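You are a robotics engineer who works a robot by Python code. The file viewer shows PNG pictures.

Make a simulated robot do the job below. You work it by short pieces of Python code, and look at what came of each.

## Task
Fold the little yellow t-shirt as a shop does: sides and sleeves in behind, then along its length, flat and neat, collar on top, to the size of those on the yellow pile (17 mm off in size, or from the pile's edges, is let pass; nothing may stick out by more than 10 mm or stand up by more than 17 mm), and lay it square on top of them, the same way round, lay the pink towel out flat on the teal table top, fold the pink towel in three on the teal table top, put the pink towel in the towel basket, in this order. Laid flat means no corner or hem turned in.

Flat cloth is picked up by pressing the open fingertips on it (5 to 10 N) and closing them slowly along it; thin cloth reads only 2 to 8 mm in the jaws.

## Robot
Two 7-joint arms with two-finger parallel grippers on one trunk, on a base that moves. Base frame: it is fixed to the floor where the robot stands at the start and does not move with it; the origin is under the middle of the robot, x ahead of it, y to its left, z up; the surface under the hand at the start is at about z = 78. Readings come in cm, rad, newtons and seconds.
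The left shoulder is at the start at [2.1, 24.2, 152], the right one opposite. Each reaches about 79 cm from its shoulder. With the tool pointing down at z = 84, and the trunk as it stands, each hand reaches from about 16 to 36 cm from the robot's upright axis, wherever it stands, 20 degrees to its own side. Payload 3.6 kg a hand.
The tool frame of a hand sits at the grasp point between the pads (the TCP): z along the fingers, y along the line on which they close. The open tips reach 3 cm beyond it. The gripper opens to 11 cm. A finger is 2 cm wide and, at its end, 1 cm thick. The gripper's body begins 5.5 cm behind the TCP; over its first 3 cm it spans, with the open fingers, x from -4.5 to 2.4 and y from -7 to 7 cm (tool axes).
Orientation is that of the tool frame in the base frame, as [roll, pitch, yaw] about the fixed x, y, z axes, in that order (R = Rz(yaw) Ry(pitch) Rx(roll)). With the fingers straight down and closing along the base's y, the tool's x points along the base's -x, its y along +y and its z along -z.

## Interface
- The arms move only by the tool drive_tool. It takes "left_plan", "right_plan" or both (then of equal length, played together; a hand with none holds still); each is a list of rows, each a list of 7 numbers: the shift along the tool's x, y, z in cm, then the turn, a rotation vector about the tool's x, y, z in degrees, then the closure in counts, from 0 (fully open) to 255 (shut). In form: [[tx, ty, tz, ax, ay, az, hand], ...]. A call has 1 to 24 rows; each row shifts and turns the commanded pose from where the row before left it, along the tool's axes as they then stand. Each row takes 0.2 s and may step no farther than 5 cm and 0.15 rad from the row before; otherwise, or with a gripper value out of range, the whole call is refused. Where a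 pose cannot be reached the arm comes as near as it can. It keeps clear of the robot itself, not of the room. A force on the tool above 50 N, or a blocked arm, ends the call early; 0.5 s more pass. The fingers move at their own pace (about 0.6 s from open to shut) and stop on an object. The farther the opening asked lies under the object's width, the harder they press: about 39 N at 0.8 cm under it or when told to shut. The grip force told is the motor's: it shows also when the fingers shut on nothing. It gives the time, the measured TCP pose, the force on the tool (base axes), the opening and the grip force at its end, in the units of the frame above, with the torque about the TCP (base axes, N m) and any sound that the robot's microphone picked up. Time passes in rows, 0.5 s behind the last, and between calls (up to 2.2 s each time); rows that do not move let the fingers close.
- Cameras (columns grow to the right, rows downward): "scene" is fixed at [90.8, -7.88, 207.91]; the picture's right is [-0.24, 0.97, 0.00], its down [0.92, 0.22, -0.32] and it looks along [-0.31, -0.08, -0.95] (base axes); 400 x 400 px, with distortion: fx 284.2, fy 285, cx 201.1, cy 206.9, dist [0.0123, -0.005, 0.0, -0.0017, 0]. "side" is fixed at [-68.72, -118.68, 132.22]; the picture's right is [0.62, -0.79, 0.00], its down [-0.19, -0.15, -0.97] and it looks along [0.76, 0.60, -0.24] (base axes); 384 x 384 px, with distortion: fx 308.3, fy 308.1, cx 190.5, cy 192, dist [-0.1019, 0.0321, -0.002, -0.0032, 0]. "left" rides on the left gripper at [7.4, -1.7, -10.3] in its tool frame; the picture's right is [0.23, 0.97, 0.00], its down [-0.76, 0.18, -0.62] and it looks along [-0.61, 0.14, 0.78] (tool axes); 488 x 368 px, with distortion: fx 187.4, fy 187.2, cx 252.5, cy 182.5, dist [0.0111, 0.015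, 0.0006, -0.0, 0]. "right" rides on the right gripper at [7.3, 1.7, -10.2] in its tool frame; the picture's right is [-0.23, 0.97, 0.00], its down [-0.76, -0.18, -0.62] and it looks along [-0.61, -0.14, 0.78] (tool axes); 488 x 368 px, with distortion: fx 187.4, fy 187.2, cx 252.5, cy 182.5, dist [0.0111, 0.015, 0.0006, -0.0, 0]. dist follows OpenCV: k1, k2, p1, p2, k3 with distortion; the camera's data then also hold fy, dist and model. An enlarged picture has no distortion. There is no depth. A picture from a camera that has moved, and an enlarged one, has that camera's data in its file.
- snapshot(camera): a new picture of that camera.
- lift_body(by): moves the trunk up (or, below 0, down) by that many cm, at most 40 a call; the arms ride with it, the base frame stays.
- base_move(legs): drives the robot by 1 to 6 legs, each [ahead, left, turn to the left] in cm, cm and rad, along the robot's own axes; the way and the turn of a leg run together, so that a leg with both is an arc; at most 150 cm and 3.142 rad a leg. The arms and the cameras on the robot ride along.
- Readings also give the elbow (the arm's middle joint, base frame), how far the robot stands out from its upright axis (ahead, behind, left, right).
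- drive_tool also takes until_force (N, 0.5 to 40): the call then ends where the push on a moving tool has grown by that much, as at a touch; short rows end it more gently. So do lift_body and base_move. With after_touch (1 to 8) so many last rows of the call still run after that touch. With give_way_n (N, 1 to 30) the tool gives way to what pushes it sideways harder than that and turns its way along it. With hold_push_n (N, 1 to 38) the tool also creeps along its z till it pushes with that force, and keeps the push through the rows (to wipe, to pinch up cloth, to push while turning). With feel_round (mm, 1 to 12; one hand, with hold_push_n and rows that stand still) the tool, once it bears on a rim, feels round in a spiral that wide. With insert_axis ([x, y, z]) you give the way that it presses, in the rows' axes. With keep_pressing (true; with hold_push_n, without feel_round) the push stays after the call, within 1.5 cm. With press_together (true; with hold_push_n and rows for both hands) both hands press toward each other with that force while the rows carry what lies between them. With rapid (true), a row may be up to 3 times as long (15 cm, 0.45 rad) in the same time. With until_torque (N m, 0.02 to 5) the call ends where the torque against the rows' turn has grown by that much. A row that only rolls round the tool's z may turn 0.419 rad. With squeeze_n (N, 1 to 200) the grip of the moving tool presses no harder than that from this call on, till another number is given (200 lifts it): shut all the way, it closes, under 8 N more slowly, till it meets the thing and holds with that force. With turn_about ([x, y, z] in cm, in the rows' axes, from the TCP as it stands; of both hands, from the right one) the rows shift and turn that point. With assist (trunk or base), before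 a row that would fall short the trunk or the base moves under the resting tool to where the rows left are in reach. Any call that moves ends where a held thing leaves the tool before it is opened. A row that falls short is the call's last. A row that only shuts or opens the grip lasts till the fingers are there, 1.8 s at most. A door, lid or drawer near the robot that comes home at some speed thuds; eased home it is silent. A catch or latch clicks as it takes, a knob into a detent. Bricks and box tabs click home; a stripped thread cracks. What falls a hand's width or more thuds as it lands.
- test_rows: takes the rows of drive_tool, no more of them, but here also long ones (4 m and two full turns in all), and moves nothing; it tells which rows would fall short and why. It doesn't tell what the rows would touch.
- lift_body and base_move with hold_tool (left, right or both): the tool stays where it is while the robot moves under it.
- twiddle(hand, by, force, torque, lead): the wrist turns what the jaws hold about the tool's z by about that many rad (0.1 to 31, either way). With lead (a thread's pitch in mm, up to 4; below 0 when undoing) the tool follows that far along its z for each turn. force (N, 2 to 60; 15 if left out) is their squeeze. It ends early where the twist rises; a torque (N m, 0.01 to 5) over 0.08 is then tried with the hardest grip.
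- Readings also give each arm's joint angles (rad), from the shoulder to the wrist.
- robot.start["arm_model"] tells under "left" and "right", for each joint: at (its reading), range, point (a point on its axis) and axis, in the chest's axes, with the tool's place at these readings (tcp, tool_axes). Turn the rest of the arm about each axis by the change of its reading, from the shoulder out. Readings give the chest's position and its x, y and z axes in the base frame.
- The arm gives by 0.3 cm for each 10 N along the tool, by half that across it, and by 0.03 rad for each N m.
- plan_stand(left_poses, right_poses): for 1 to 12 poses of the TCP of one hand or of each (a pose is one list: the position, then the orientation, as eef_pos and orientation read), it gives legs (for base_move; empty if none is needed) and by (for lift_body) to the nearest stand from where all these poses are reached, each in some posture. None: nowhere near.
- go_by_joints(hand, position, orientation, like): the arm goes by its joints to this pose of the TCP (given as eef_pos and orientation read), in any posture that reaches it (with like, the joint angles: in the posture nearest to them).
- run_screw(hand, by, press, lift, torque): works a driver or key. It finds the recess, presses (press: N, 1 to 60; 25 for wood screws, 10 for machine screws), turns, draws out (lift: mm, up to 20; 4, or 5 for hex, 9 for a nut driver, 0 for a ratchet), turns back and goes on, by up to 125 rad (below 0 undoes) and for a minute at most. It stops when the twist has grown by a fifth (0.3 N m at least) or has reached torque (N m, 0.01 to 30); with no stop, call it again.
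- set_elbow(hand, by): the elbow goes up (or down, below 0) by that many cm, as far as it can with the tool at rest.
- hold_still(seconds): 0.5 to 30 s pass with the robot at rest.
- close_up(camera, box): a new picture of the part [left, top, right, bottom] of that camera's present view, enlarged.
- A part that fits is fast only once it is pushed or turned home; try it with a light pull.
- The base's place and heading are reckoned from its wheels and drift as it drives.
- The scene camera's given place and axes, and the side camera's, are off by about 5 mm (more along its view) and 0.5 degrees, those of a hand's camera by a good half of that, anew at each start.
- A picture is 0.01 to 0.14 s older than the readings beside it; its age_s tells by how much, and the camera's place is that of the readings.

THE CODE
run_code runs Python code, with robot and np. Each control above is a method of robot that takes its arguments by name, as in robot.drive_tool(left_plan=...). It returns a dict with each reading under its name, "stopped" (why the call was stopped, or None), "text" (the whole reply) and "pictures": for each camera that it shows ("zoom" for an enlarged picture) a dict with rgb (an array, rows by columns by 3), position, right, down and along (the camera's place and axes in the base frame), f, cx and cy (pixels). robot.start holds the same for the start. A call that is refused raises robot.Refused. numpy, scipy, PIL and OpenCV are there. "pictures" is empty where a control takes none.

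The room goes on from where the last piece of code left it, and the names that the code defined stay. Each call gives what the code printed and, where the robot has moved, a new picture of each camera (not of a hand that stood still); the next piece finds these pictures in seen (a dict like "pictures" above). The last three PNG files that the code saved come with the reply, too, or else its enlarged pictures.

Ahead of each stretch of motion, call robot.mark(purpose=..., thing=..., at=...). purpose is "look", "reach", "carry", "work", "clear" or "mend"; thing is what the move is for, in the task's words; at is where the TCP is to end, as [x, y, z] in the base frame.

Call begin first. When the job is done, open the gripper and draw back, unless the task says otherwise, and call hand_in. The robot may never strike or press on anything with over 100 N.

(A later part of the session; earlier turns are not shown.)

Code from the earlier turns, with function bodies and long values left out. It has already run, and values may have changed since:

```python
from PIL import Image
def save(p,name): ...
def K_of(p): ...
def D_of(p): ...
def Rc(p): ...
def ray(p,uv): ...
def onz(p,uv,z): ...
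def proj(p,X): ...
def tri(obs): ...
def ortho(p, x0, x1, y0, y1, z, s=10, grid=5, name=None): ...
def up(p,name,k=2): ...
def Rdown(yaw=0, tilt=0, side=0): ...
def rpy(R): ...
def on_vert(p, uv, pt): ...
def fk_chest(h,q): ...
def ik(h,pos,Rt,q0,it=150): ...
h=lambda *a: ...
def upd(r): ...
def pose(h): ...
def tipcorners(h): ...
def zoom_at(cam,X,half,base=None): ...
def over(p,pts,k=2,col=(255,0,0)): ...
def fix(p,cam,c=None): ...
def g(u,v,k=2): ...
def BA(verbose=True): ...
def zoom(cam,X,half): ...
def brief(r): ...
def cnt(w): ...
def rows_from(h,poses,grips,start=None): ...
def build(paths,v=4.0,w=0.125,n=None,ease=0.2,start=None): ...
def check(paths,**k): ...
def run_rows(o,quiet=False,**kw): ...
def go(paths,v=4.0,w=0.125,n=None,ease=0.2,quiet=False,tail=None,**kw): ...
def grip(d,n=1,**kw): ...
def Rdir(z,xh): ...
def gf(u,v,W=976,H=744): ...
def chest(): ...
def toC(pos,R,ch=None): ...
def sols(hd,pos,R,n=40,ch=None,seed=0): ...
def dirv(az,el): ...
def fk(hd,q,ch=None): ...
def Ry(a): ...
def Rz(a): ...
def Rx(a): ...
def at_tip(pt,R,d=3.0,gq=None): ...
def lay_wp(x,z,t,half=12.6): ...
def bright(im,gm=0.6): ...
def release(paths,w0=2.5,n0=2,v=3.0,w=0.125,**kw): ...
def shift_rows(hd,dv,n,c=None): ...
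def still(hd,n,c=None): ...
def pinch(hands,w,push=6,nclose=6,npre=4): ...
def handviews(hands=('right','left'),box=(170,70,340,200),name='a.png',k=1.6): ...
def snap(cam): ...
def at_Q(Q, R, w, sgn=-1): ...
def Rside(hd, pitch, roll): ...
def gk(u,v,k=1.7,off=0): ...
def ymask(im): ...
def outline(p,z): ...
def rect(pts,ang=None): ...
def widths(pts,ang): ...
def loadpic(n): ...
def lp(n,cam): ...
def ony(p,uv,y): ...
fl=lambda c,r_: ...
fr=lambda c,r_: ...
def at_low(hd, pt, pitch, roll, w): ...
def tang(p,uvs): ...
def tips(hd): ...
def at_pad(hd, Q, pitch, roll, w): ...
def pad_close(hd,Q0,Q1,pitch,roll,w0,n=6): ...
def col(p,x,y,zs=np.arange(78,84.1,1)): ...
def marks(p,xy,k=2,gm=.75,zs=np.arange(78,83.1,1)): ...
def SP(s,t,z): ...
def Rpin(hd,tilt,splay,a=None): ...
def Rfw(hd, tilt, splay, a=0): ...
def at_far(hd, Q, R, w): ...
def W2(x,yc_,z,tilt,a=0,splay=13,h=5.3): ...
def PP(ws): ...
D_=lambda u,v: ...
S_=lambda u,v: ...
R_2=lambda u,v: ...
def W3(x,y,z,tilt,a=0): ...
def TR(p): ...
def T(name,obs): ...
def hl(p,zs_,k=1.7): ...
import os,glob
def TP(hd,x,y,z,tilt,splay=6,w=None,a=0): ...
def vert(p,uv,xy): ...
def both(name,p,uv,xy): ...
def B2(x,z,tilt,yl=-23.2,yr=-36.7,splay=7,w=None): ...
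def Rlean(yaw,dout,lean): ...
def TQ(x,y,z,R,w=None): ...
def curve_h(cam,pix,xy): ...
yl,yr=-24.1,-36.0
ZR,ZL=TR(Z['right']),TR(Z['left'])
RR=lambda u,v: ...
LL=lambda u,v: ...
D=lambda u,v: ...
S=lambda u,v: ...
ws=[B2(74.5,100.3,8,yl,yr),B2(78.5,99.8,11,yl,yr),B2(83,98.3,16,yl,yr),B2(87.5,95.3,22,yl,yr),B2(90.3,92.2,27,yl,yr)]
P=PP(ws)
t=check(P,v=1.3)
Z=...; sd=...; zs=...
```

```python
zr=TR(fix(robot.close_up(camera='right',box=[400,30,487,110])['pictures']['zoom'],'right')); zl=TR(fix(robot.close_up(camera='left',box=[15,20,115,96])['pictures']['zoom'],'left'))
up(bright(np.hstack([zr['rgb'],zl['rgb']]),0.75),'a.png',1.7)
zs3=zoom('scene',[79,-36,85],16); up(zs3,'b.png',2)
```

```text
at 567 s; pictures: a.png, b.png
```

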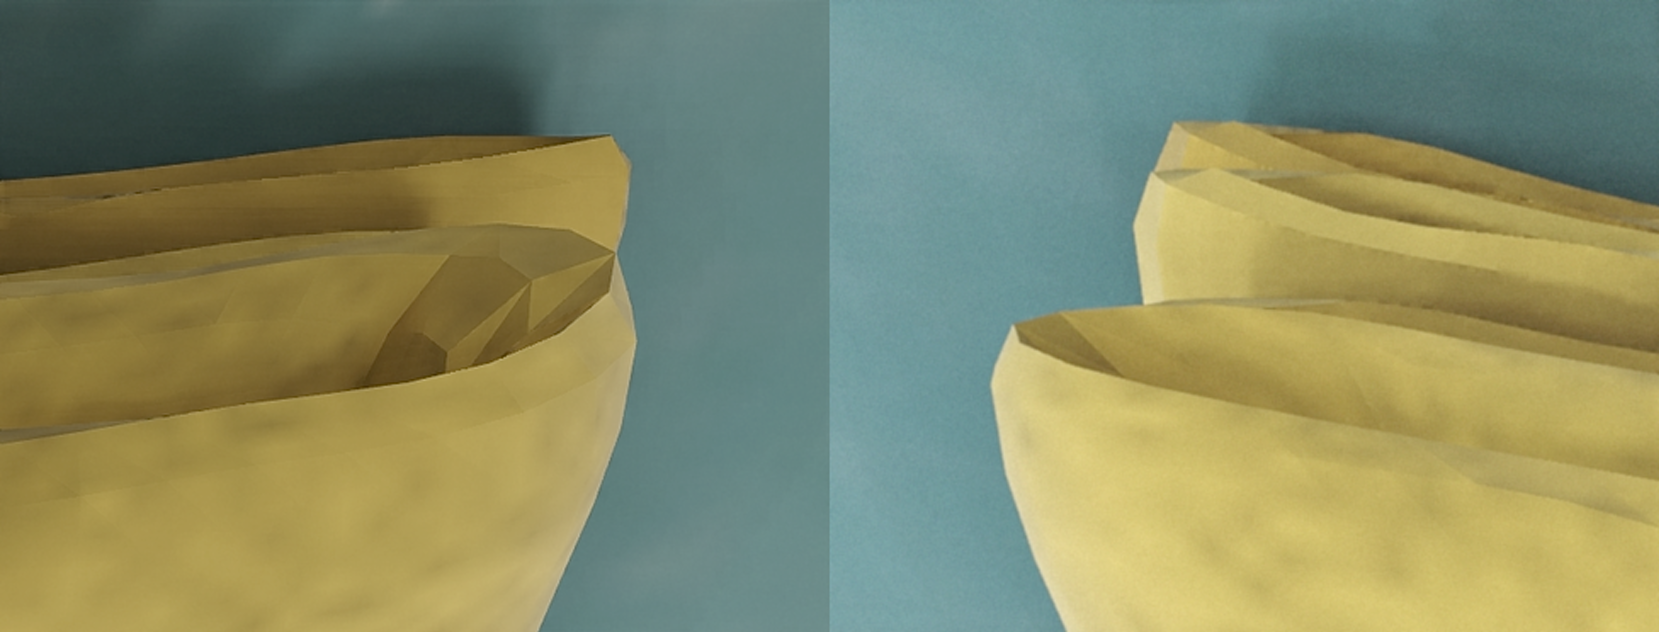

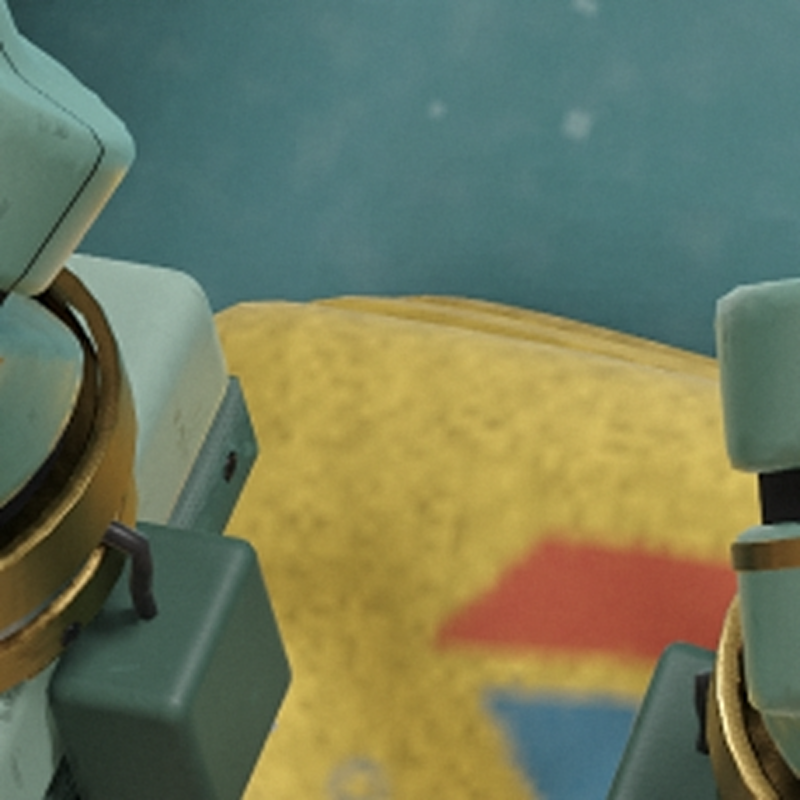

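```python
RR=lambda u,v:(zr,gk(u,v)); LL=lambda u,v:(zl,gk(u,v,off=829.6)); D=lambda u,v:(sd,g(u,v,2.4))
T('my R corner',[D(566,562),RR(612,275)]); T('my R corner',[(zs3,g(222,318,2)),RR(612,275)])
T('my L corner',[D(36,478),LL(1012,327)])
T('pile1 R',[D(510,765),RR(612,137)]); T('pile2 L',[D(38,605),LL(1153,176)]); T('pile1 L',[D(37,680),LL(1175,124)])
print(zr['position'].round(1),zl['position'].round(1))
for z in (85,85.5,86): print(z,onz(zr,[gk(612,275)],z).round(1),onz(zl,[gk(1012,327,off=829.6)],z).round(1))
for z in (79.3,81.2): print(z,onz(zr,[gk(612,137)],z).round(1),onz(zl,[gk(1153,176,off=829.6),gk(1175,124,off=829.6)],z).round(1))
```

```text
my R corner [ 78.03 -39.1   85.96] [0.39 0.39]
my R corner [ 78.34 -38.91  86.67] [0.28 0.28]
my L corner [ 78.27 -20.68  85.29] [0.04 0.04]
pile1 R [ 76.71 -38.14  79.91] [0.45 0.45]
pile2 L [ 78.49 -20.73  81.14] [0. 0.]
pile1 L [ 78.28 -20.9   78.77] [0.02 0.02]
[ 82.8 -44.9 102.3] [ 83.2 -14.8 102.2]
85 [[ 77.6 -38.3  85. ]] [[ 78.2 -20.7  85. ]]
85.5 [[ 77.7 -38.5  85.5]] [[ 78.3 -20.6  85.5]]
86 [[ 77.9 -38.7  86. ]] [[ 78.5 -20.4  86. ]]
79.3 [[ 76.3 -37.5  79.3]] [[ 78.1 -21.2  79.3]
 [ 78.4 -20.8  79.3]]
81.2 [[ 76.9 -38.1  81.2]] [[ 78.5 -20.7  81.2]
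 [ 78.8 -20.3  81.2]]
at 567 s; pictures: none, as the robot has not moved
```

```python
yl,yr=-23.5,-35.4
ws=[B2(91.5,90.0,29,-23.7,-35.6),B2(92.7,87.4,31,yl,yr)]
P=PP(ws); t=check(P,v=0.9)
if 'short' not in t:
    r=go(P,v=0.9)
    zr=TR(fix(robot.close_up(camera='right',box=[200,30,487,220])['pictures']['zoom'],'right')); zl=TR(fix(robot.close_up(camera='left',box=[10,20,300,220])['pictures']['zoom'],'left'))
    up(bright(np.hstack([zr['rgb'],zl['rgb']]),0.75),'a.png',1.7)
    sd=zoom('side',[86,-31,86],24); up(bright(sd['rgb'],0.6),'b.png',2.4)
    zs=zoom('scene',[86,-30,85],45); ortho(zs,70,105,-48,-13,85.3,s=24,grid=5,name='c.png')
```

```text
8 rows: every row is in reach
  > left joints allow a turn about the tool's z of: [2.269, -3.84] | right joints allow a turn about the tool's z of: [3.84, -2.269]
stopped=None t=569.4
 left [91.46, -24.07, 89.98] rpy [149.0, 6.0, 86.0] F [0.1, -0.3, 0.7] w 0.61 gf 27.1
 right [91.53, -36.64, 89.98] rpy [-149.0, 6.0, -87.0] F [-0.3, -0.1, 0.3] w 0.74 gf 12.3
at 569 s; pictures: scene, right, left, side, a.png, b.png, c.png
```

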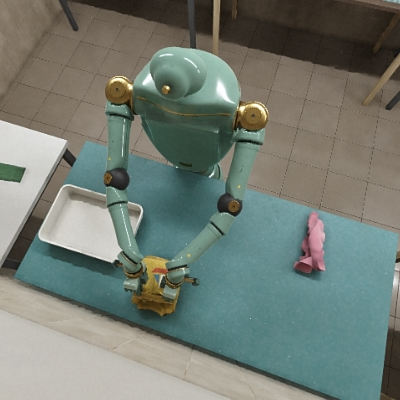

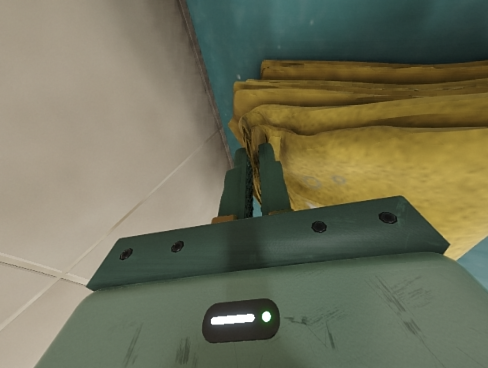

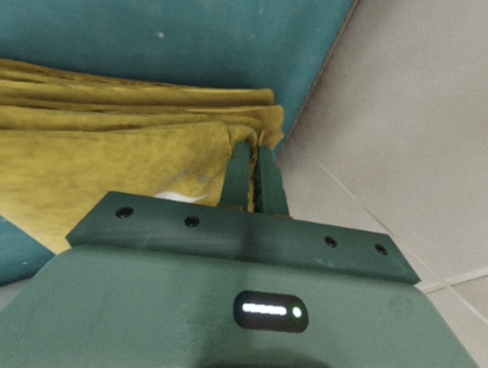

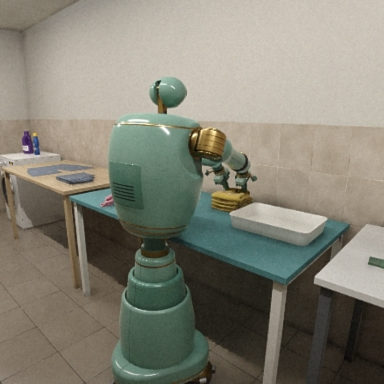

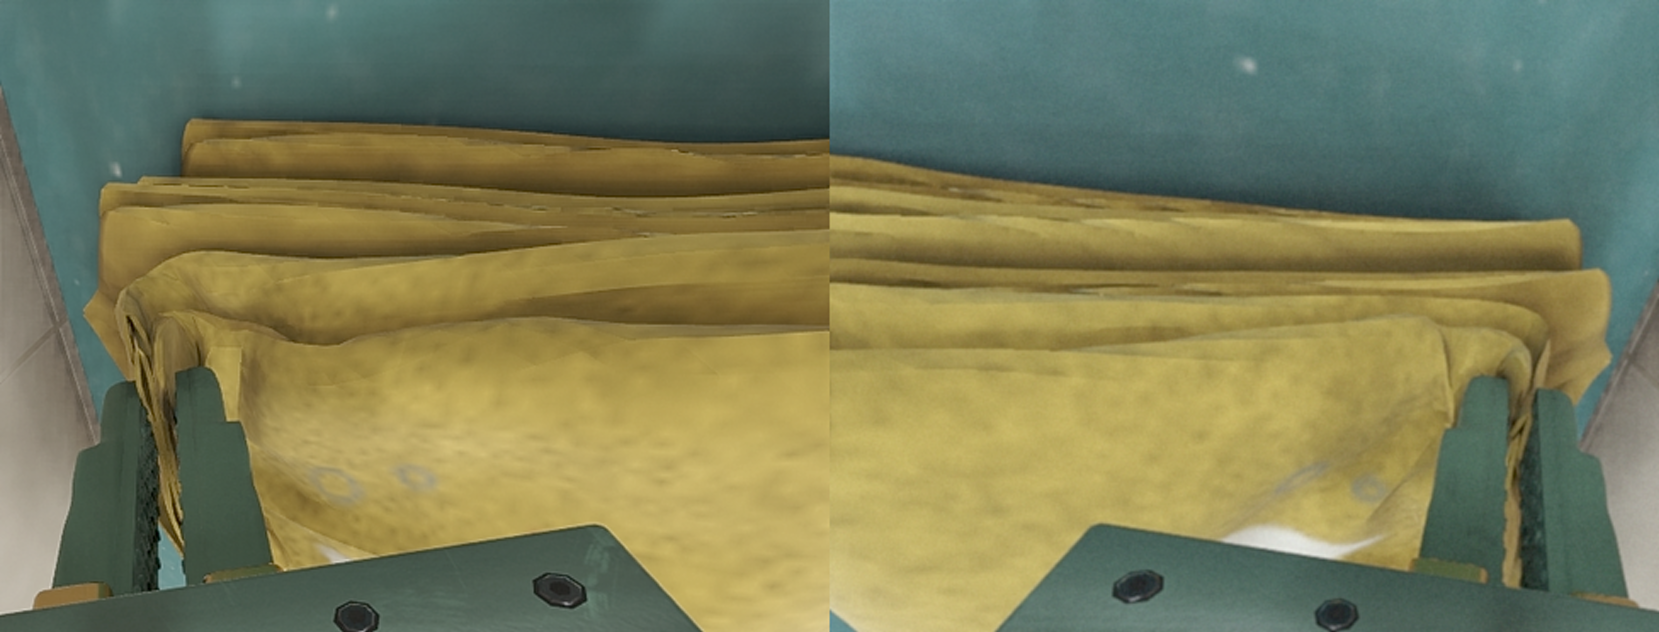

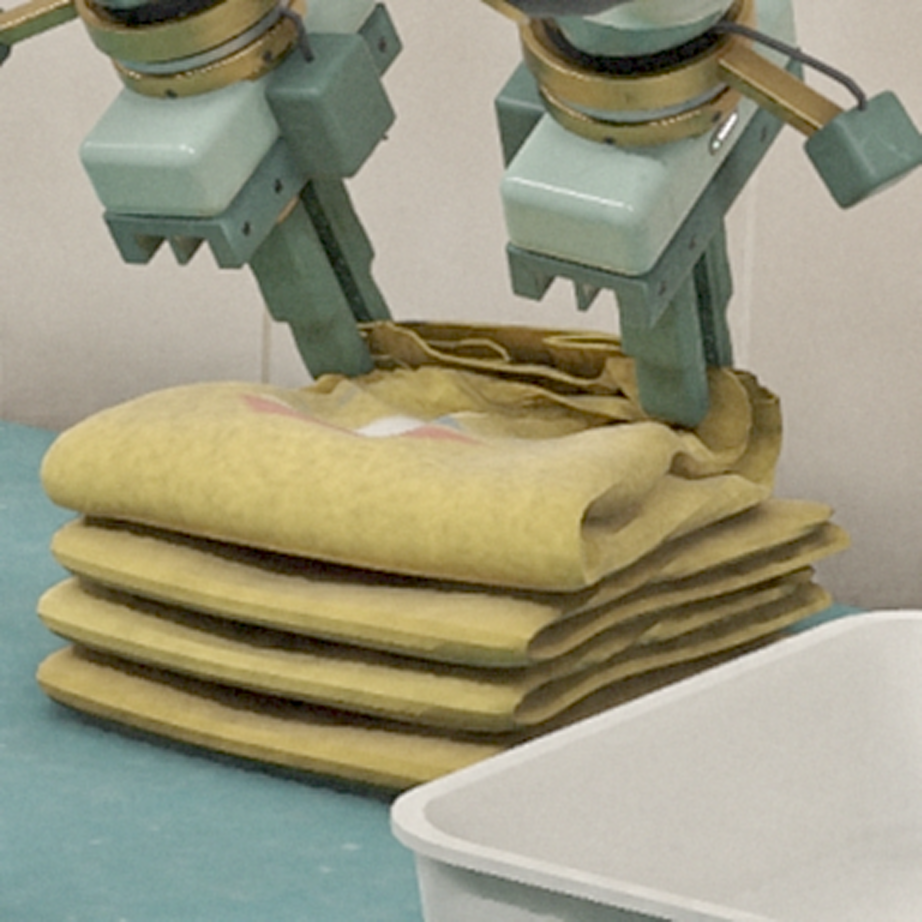

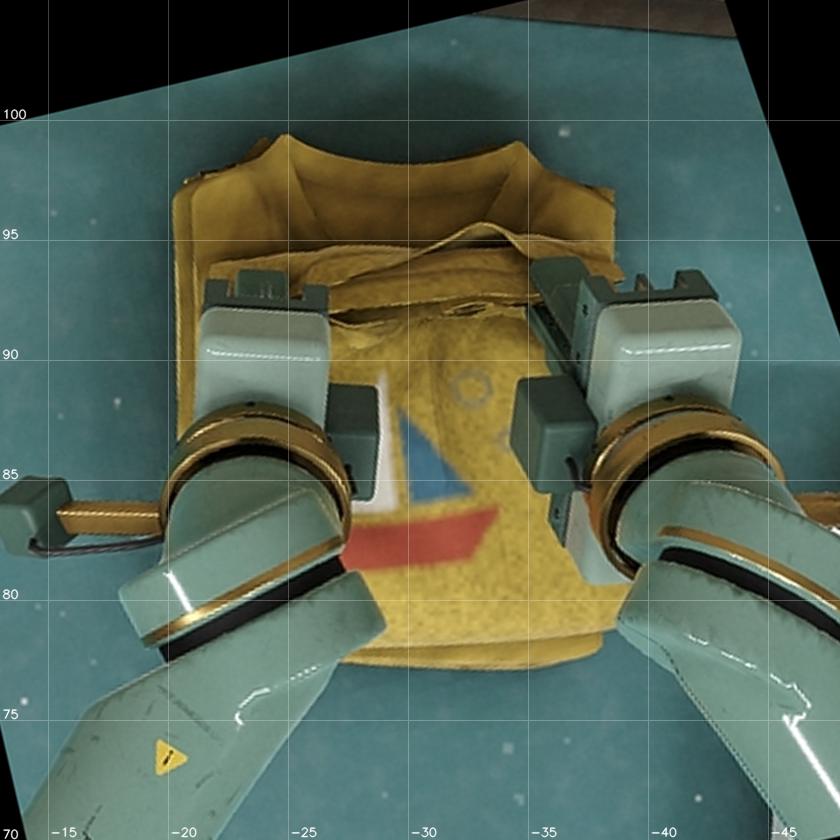

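```python
ws=[{'left':TP('left',91.6,yl,87.2,31,7),'right':TP('right',91.2,yr,87.2,31,7)}]
P=PP(ws)
r=go(P,v=0.4)
sd=zoom('side',[86,-31,86],24); up(bright(sd['rgb'],0.6),'b.png',2.4)
zs=zoom('scene',[86,-30,85],45); ortho(zs,70,105,-48,-13,85.3,s=24,grid=5,name='c.png')
```

```text
> left joints allow a turn about the tool's z of: [2.443, -4.189] | right joints allow a turn about the tool's z of: [4.014, -2.443]
stopped=None t=570.6
 left [90.39, -24.05, 89.78] rpy [149.0, 6.0, 87.0] F [0.8, -0.1, 0.8] w 0.61 gf 26.9
 right [89.99, -36.72, 89.8] rpy [-149.0, 6.0, -87.0] F [0.4, 0.0, 0.8] w 0.74 gf 11.4
at 571 s; pictures: scene, right, left, side, b.png, c.png
```

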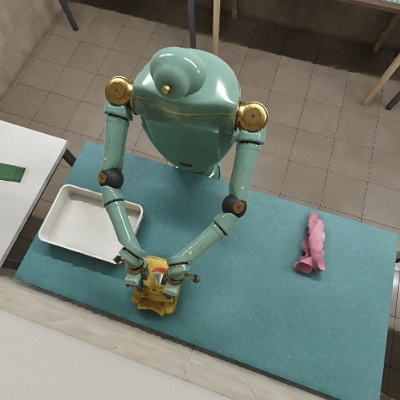

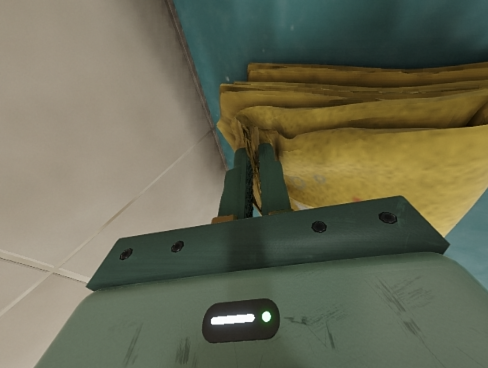

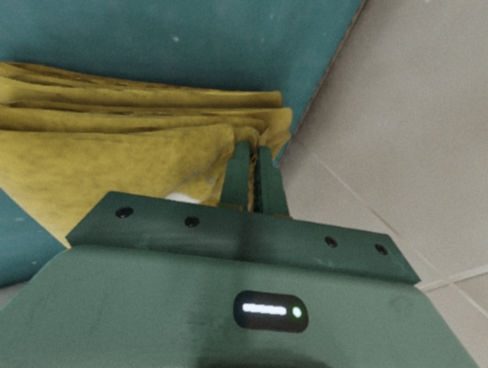

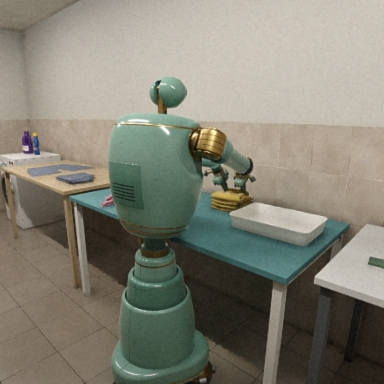

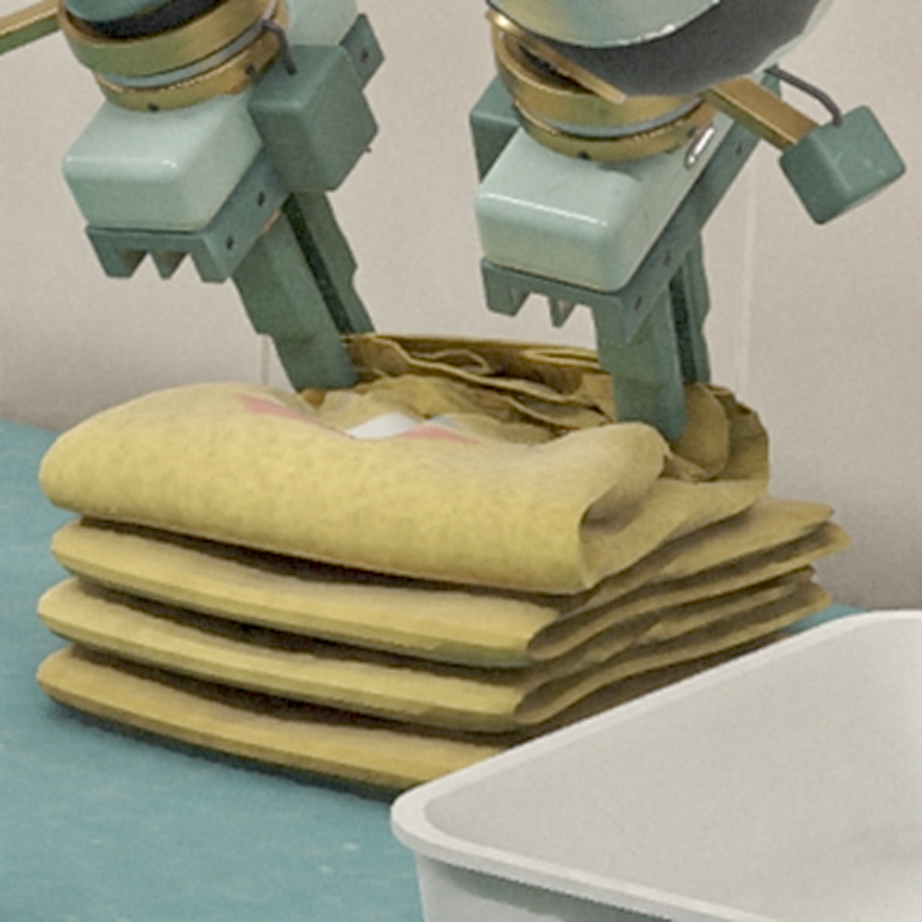

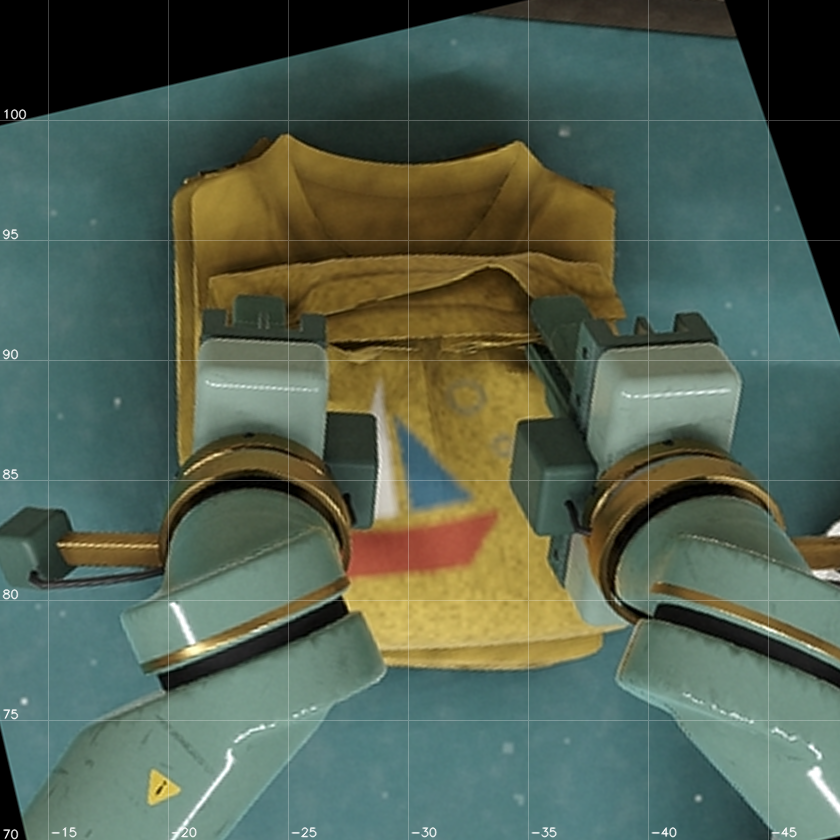

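```python
yl,yr=-23.55,-35.45
ws=[B2(89.3,91.8,27,yl,yr),B2(85,96.8,20,yl,yr),B2(80,99.6,13,yl,yr),B2(79.5,99.4,13,yl,yr),B2(82.3,97.9,17,yl,yr),B2(86.2,95.0,22,yl,yr),B2(88.8,92.2,27,yl,yr),B2(90.0,90.0,29,yl,yr)]
P=PP(ws); t=check(P,v=1.5)
if 'short' not in t:
    r=go(P,v=1.5)
    sd=zoom('side',[86,-31,86],24); up(bright(sd['rgb'],0.6),'b.png',2.4)
    zs=zoom('scene',[86,-30,85],45); ortho(zs,70,105,-48,-13,85.3,s=24,grid=5,name='c.png')
    pl=TR(snap('left')); pr=TR(snap('right'))
    a1=ortho(pl,72,100,-32,-14,84.5,s=28,grid=2,name='a.png'); a2=ortho(pr,72,100,-46,-28,84.5,s=28,grid=2,name='d.png')
    Image.fromarray(np.hstack([np.array(Image.open('a.png')),np.array(Image.open('d.png'))])).save('a.png'); os.remove('d.png')
```

```text
27 rows: every row is in reach
  > left joints allow a turn about the tool's z of: [2.967, -3.142] | right joints allow a turn about the tool's z of: [2.967, -2.967]
  > left joints allow a turn about the tool's z of: [2.443, -4.014] | right joints allow a turn about the tool's z of: [4.014, -2.443]
stopped=None t=577.1
 left [88.91, -24.04, 92.6] rpy [151.0, 6.0, 87.0] F [-0.2, -0.2, -0.6] w 0.61 gf 27.1
 right [88.77, -36.68, 92.57] rpy [-151.0, 7.0, -86.0] F [-0.1, 0.1, -0.3] w 0.74 gf 11.2
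at 577 s; pictures: scene, right, left, side, b.png, c.png, a.png
```

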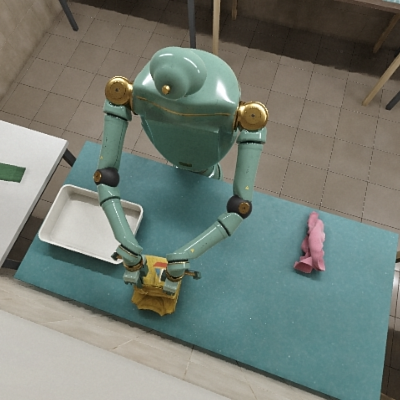

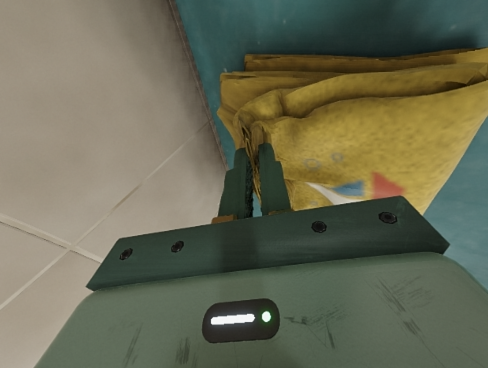

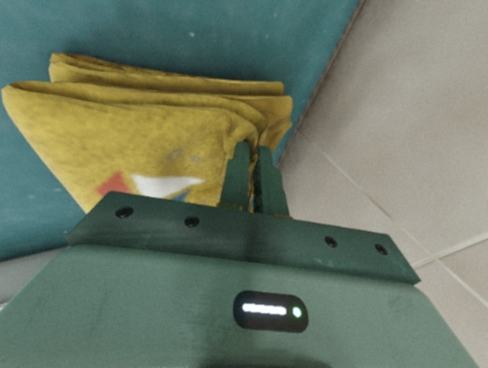

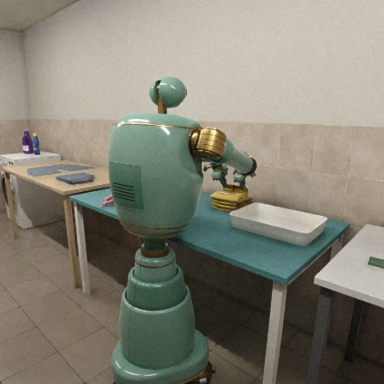

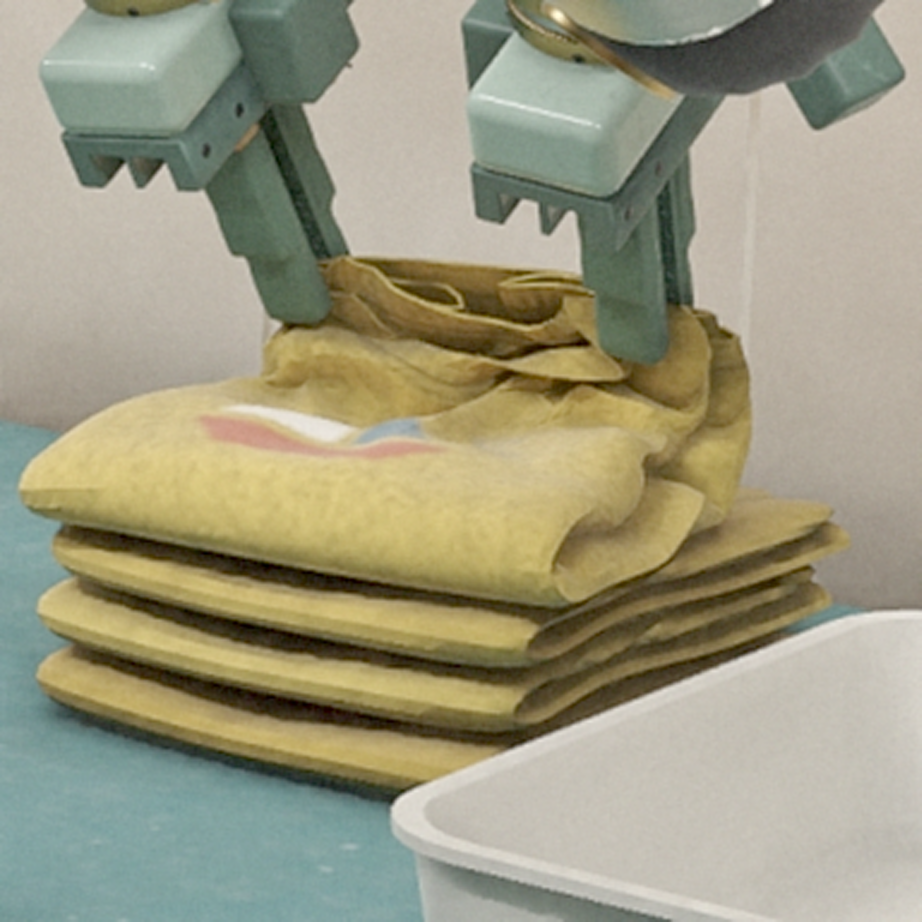

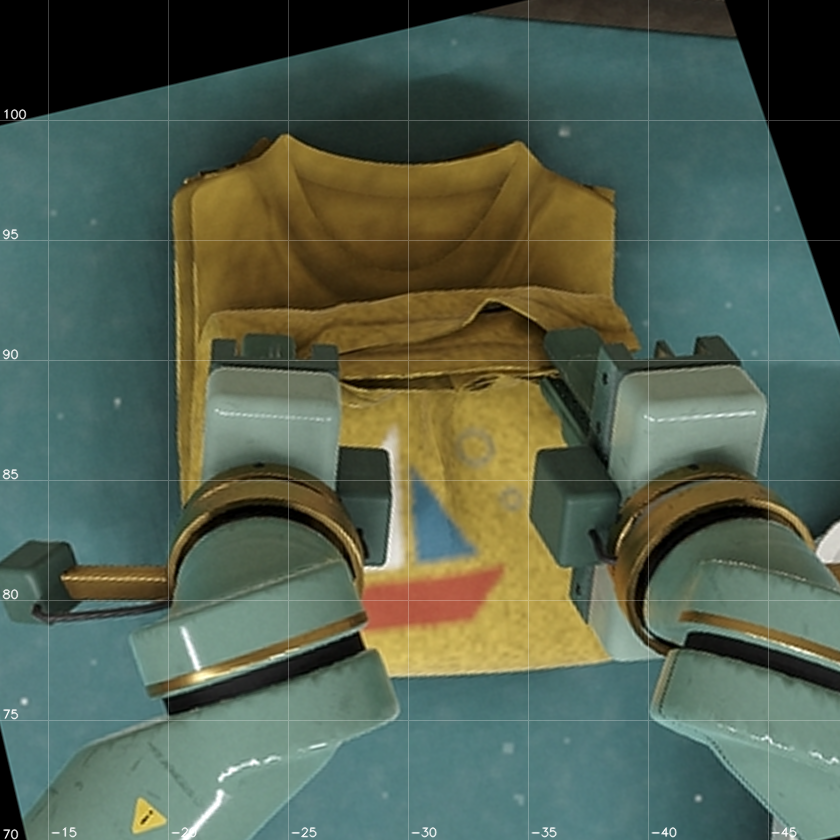

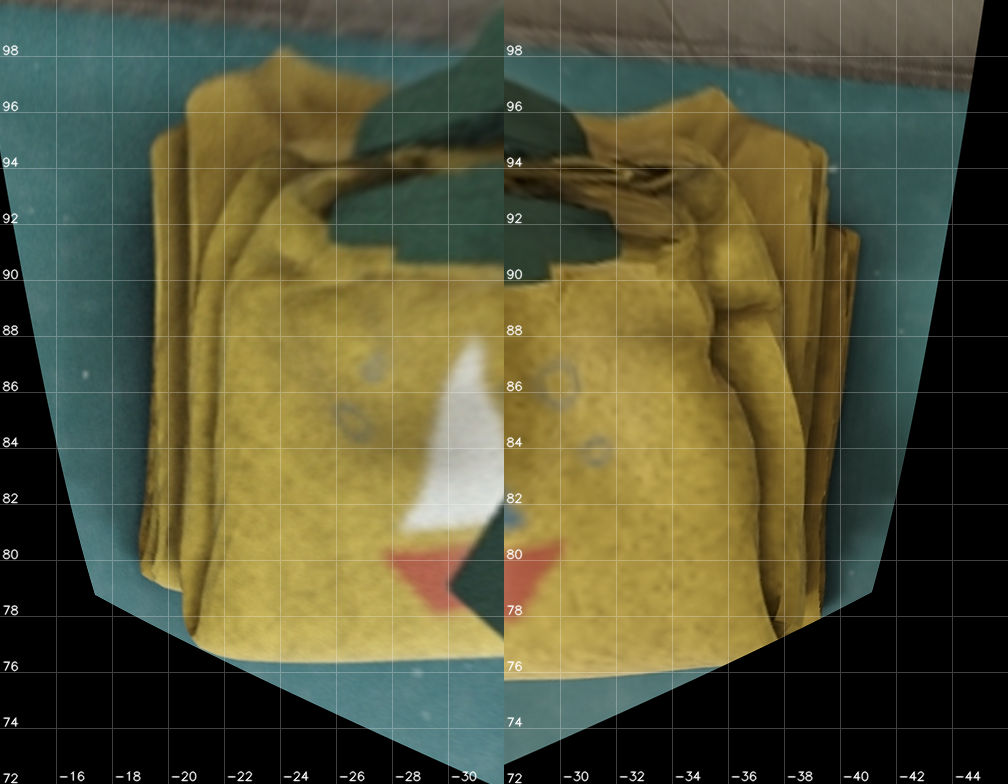

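```python
def B3(xl,xr,z,tilt,a=0,w=None): return {'left':TP('left',xl,yl,z,tilt,7,w,a),'right':TP('right',xr,yr,z,tilt,7,w,a)}
ws=[B3(91.6,90.6,88.9,30,-2),B3(92.7,91.2,87.5,31,-4)]
P=PP(ws); t=check(P,v=0.7)
if 'short' not in t:
    r=go(P,v=0.7)
    sd=zoom('side',[86,-31,86],24); up(bright(sd['rgb'],0.6),'b.png',2.4)
    zs=zoom('scene',[86,-30,85],45); ortho(zs,70,105,-48,-13,85.3,s=24,grid=5,name='c.png')
```

```text
7 rows: every row is in reach
  > left joints allow a turn about the tool's z of: [2.269, -3.84] | right joints allow a turn about the tool's z of: [4.014, -2.618]
stopped=None t=579.1
 left [91.49, -23.94, 90.09] rpy [149.0, 6.0, 82.0] F [-0.5, -0.5, 0.5] w 0.61 gf 26.6
 right [89.96, -36.59, 90.05] rpy [-149.0, 6.0, -91.0] F [0.1, 0.2, 0.4] w 0.74 gf 11.8
at 579 s; pictures: scene, right, left, side, b.png, c.png
```

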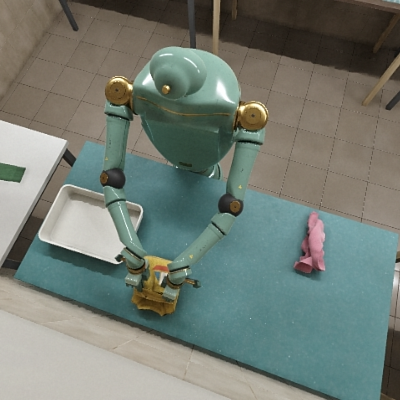

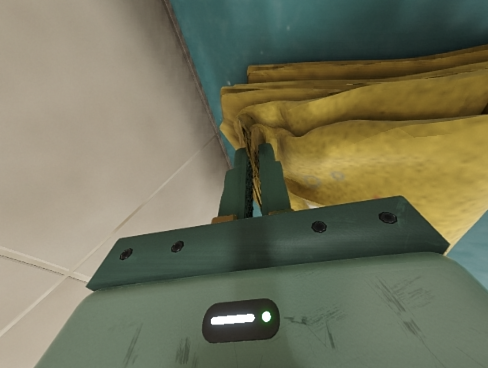

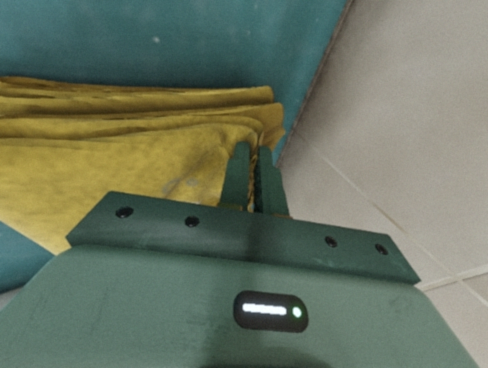

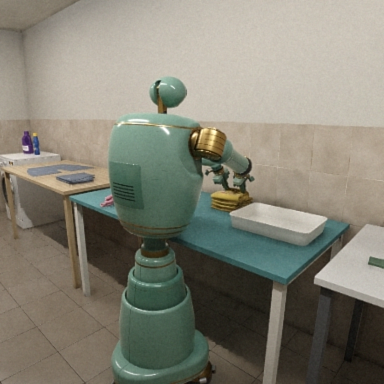

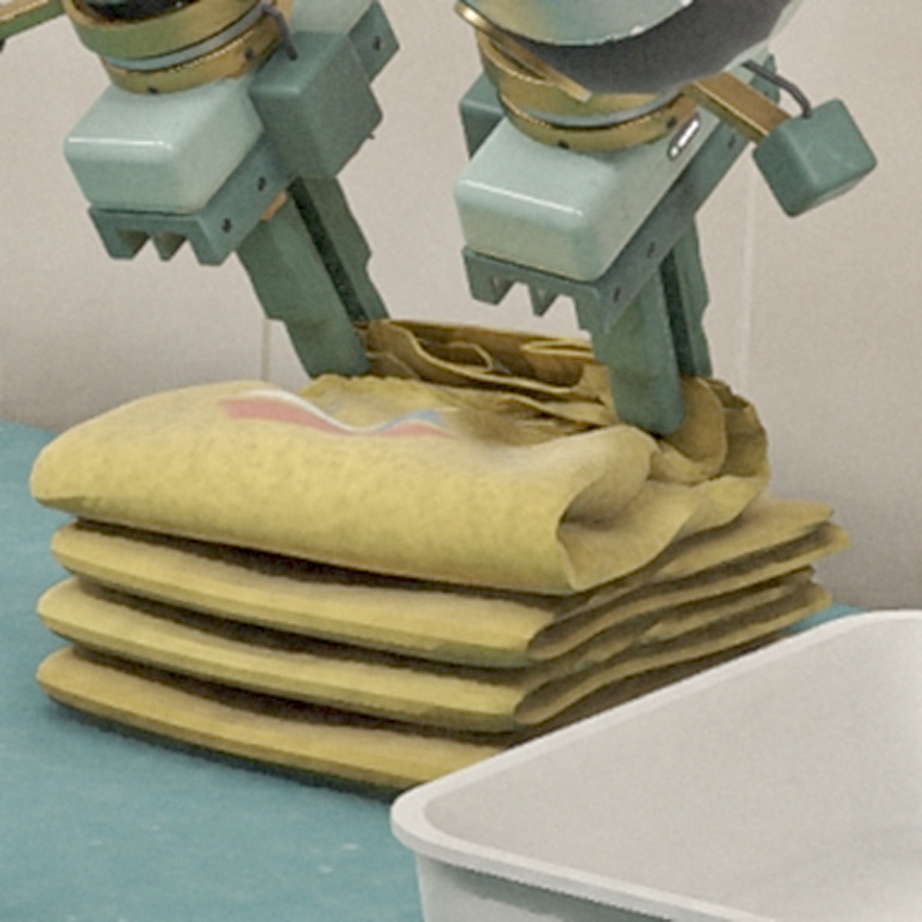

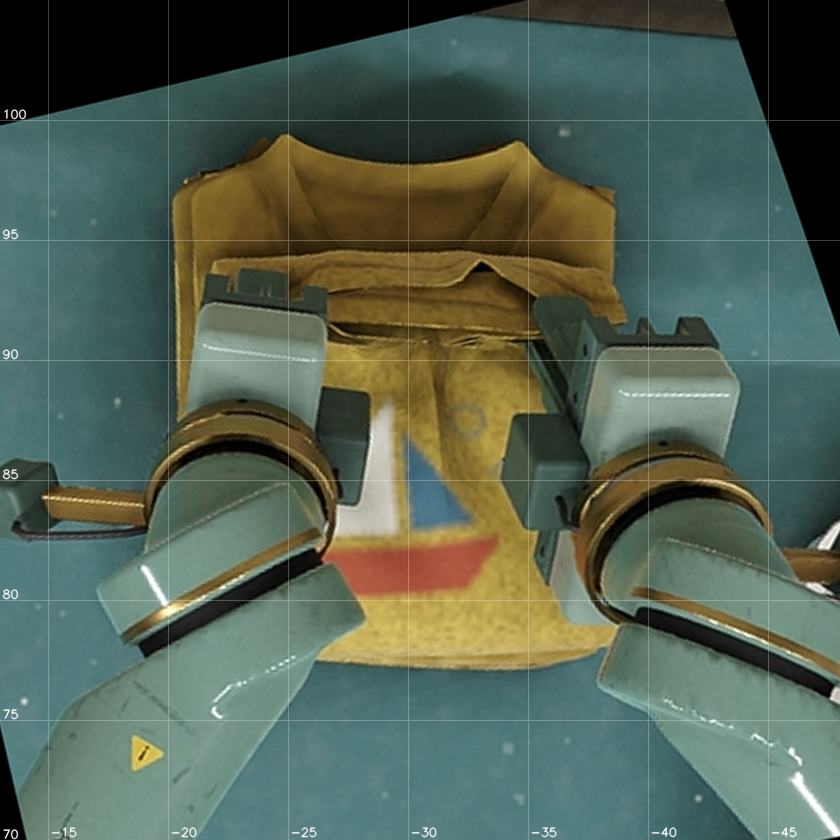

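```python
ws=[B3(93.9,92.4,88.2,32,-4,3.6),B3(95.6,94.4,89.2,38,-3,4.5),B3(96.2,95.6,91.5,42,-2,4.5),B3(93,93,97,42,0,4.5),
    {'left':TP('left',80,-13,103,35,7,4.5),'right':TP('right',78,-47,103,35,7,4.5)}]
P=PP(ws); t=check(P,v=2)
if 'short' not in t:
    robot.mark(purpose='clear',thing='yellow t-shirt',at=P['left'][-1][0].round(1).tolist())
    o1=build(PP(ws[:3]),v=0.9,ease=0.05)
    for hd in o1:
        for i,row in enumerate(o1[hd]): row[6]=cnt(min(4.5,2.0+0.9*i))
    st={hd:(P[hd][2][0],P[hd][2][1]) for hd in P}
    o2=build(PP(ws[3:]),v=3.0,start=st)
    for hd in o2:
        for row in o2[hd]: row[6]=cnt(4.5)
    r=run_rows({hd:o1[hd]+o2[hd] for hd in o1})
    sd=zoom('side',[88,-31,84],22); up(bright(sd['rgb'],0.6),'b.png',2.4)
    zs=zoom('scene',[88,-30,85],42); ortho(zs,72,104,-46,-14,85.5,s=28,grid=2,name='a.png')
```

```text
20 rows: every row is in reach
  > left joints allow a turn about the tool's z of: [2.967, -3.142] | right joints allow a turn about the tool's z of: [2.967, -2.967]
stopped=None t=583.4
 left [78.58, -13.49, 105.41] rpy [145.0, 6.0, 86.0] F [0.3, -0.1, -0.9] w 4.51 gf 0.1
 right [76.49, -48.15, 105.44] rpy [-145.0, 5.0, -86.0] F [-0.2, 0.0, -0.4] w 4.53 gf 0.1
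at 583 s; pictures: scene, right, left, side, b.png, a.png
```

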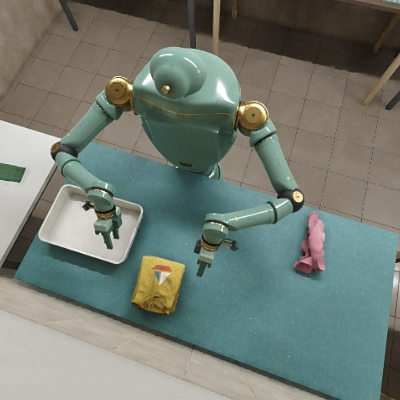

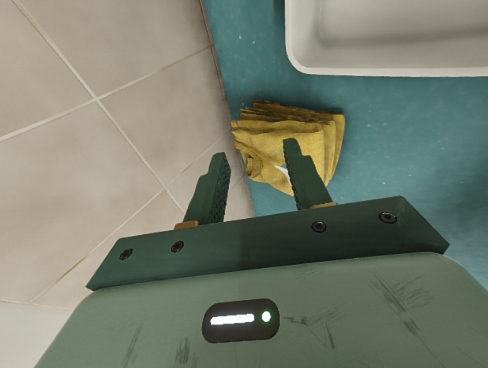

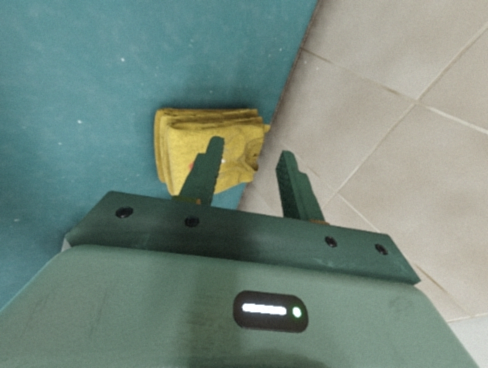

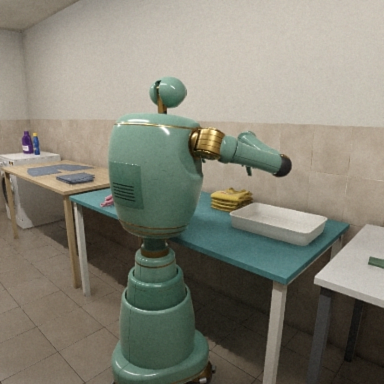

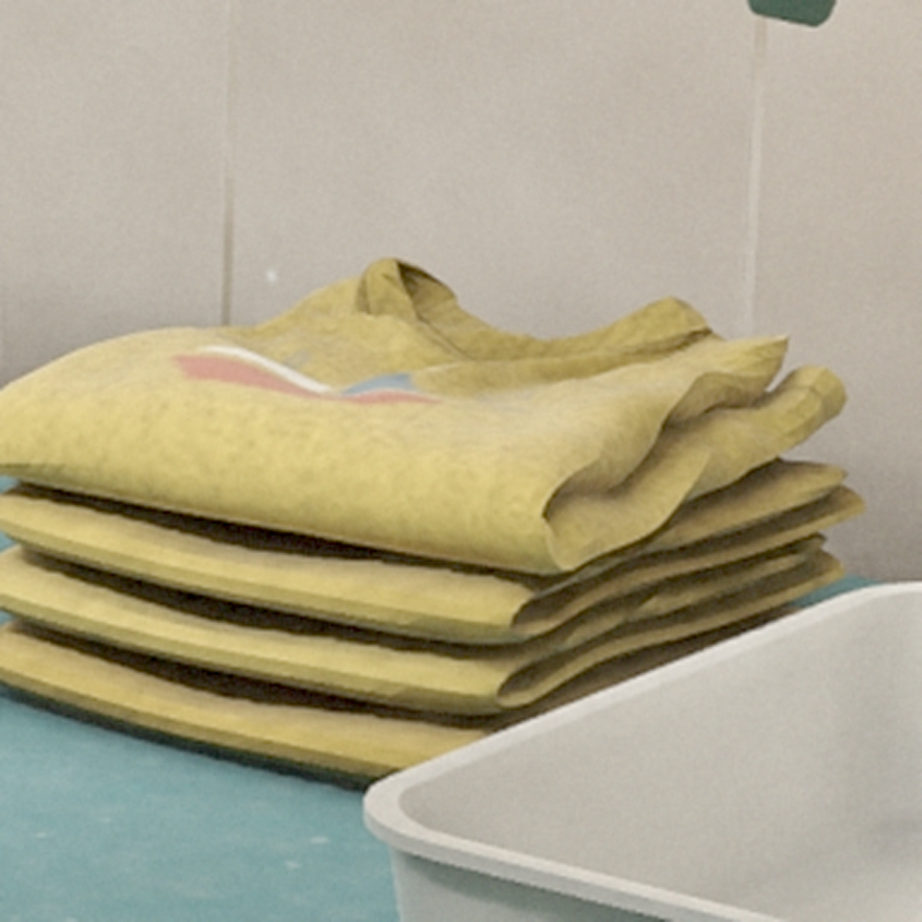

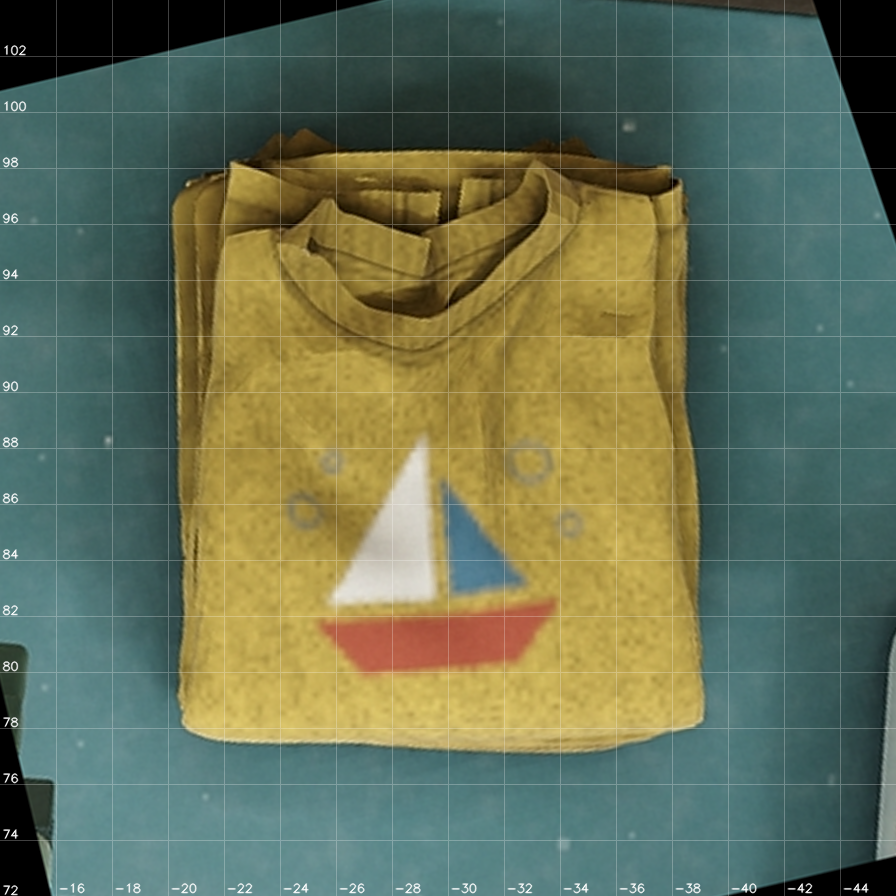

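```python
zs=zoom('scene',[95,-30,86],26); up(bright(zs['rgb'],0.8),'a.png',2.4)
sd=zoom('side',[94,-31,86],15); up(bright(sd['rgb'],0.6),'b.png',2.4)
zr=TR(fix(robot.close_up(camera='right',box=[222,112,312,200])['pictures']['zoom'],'right')); zl=TR(fix(robot.close_up(camera='left',box=[195,105,295,190])['pictures']['zoom'],'left'))
up(bright(np.hstack([zr['rgb'],zl['rgb']]),0.75),'c.png',1.7)
```

```text
at 583 s; pictures: a.png, b.png, c.png
```

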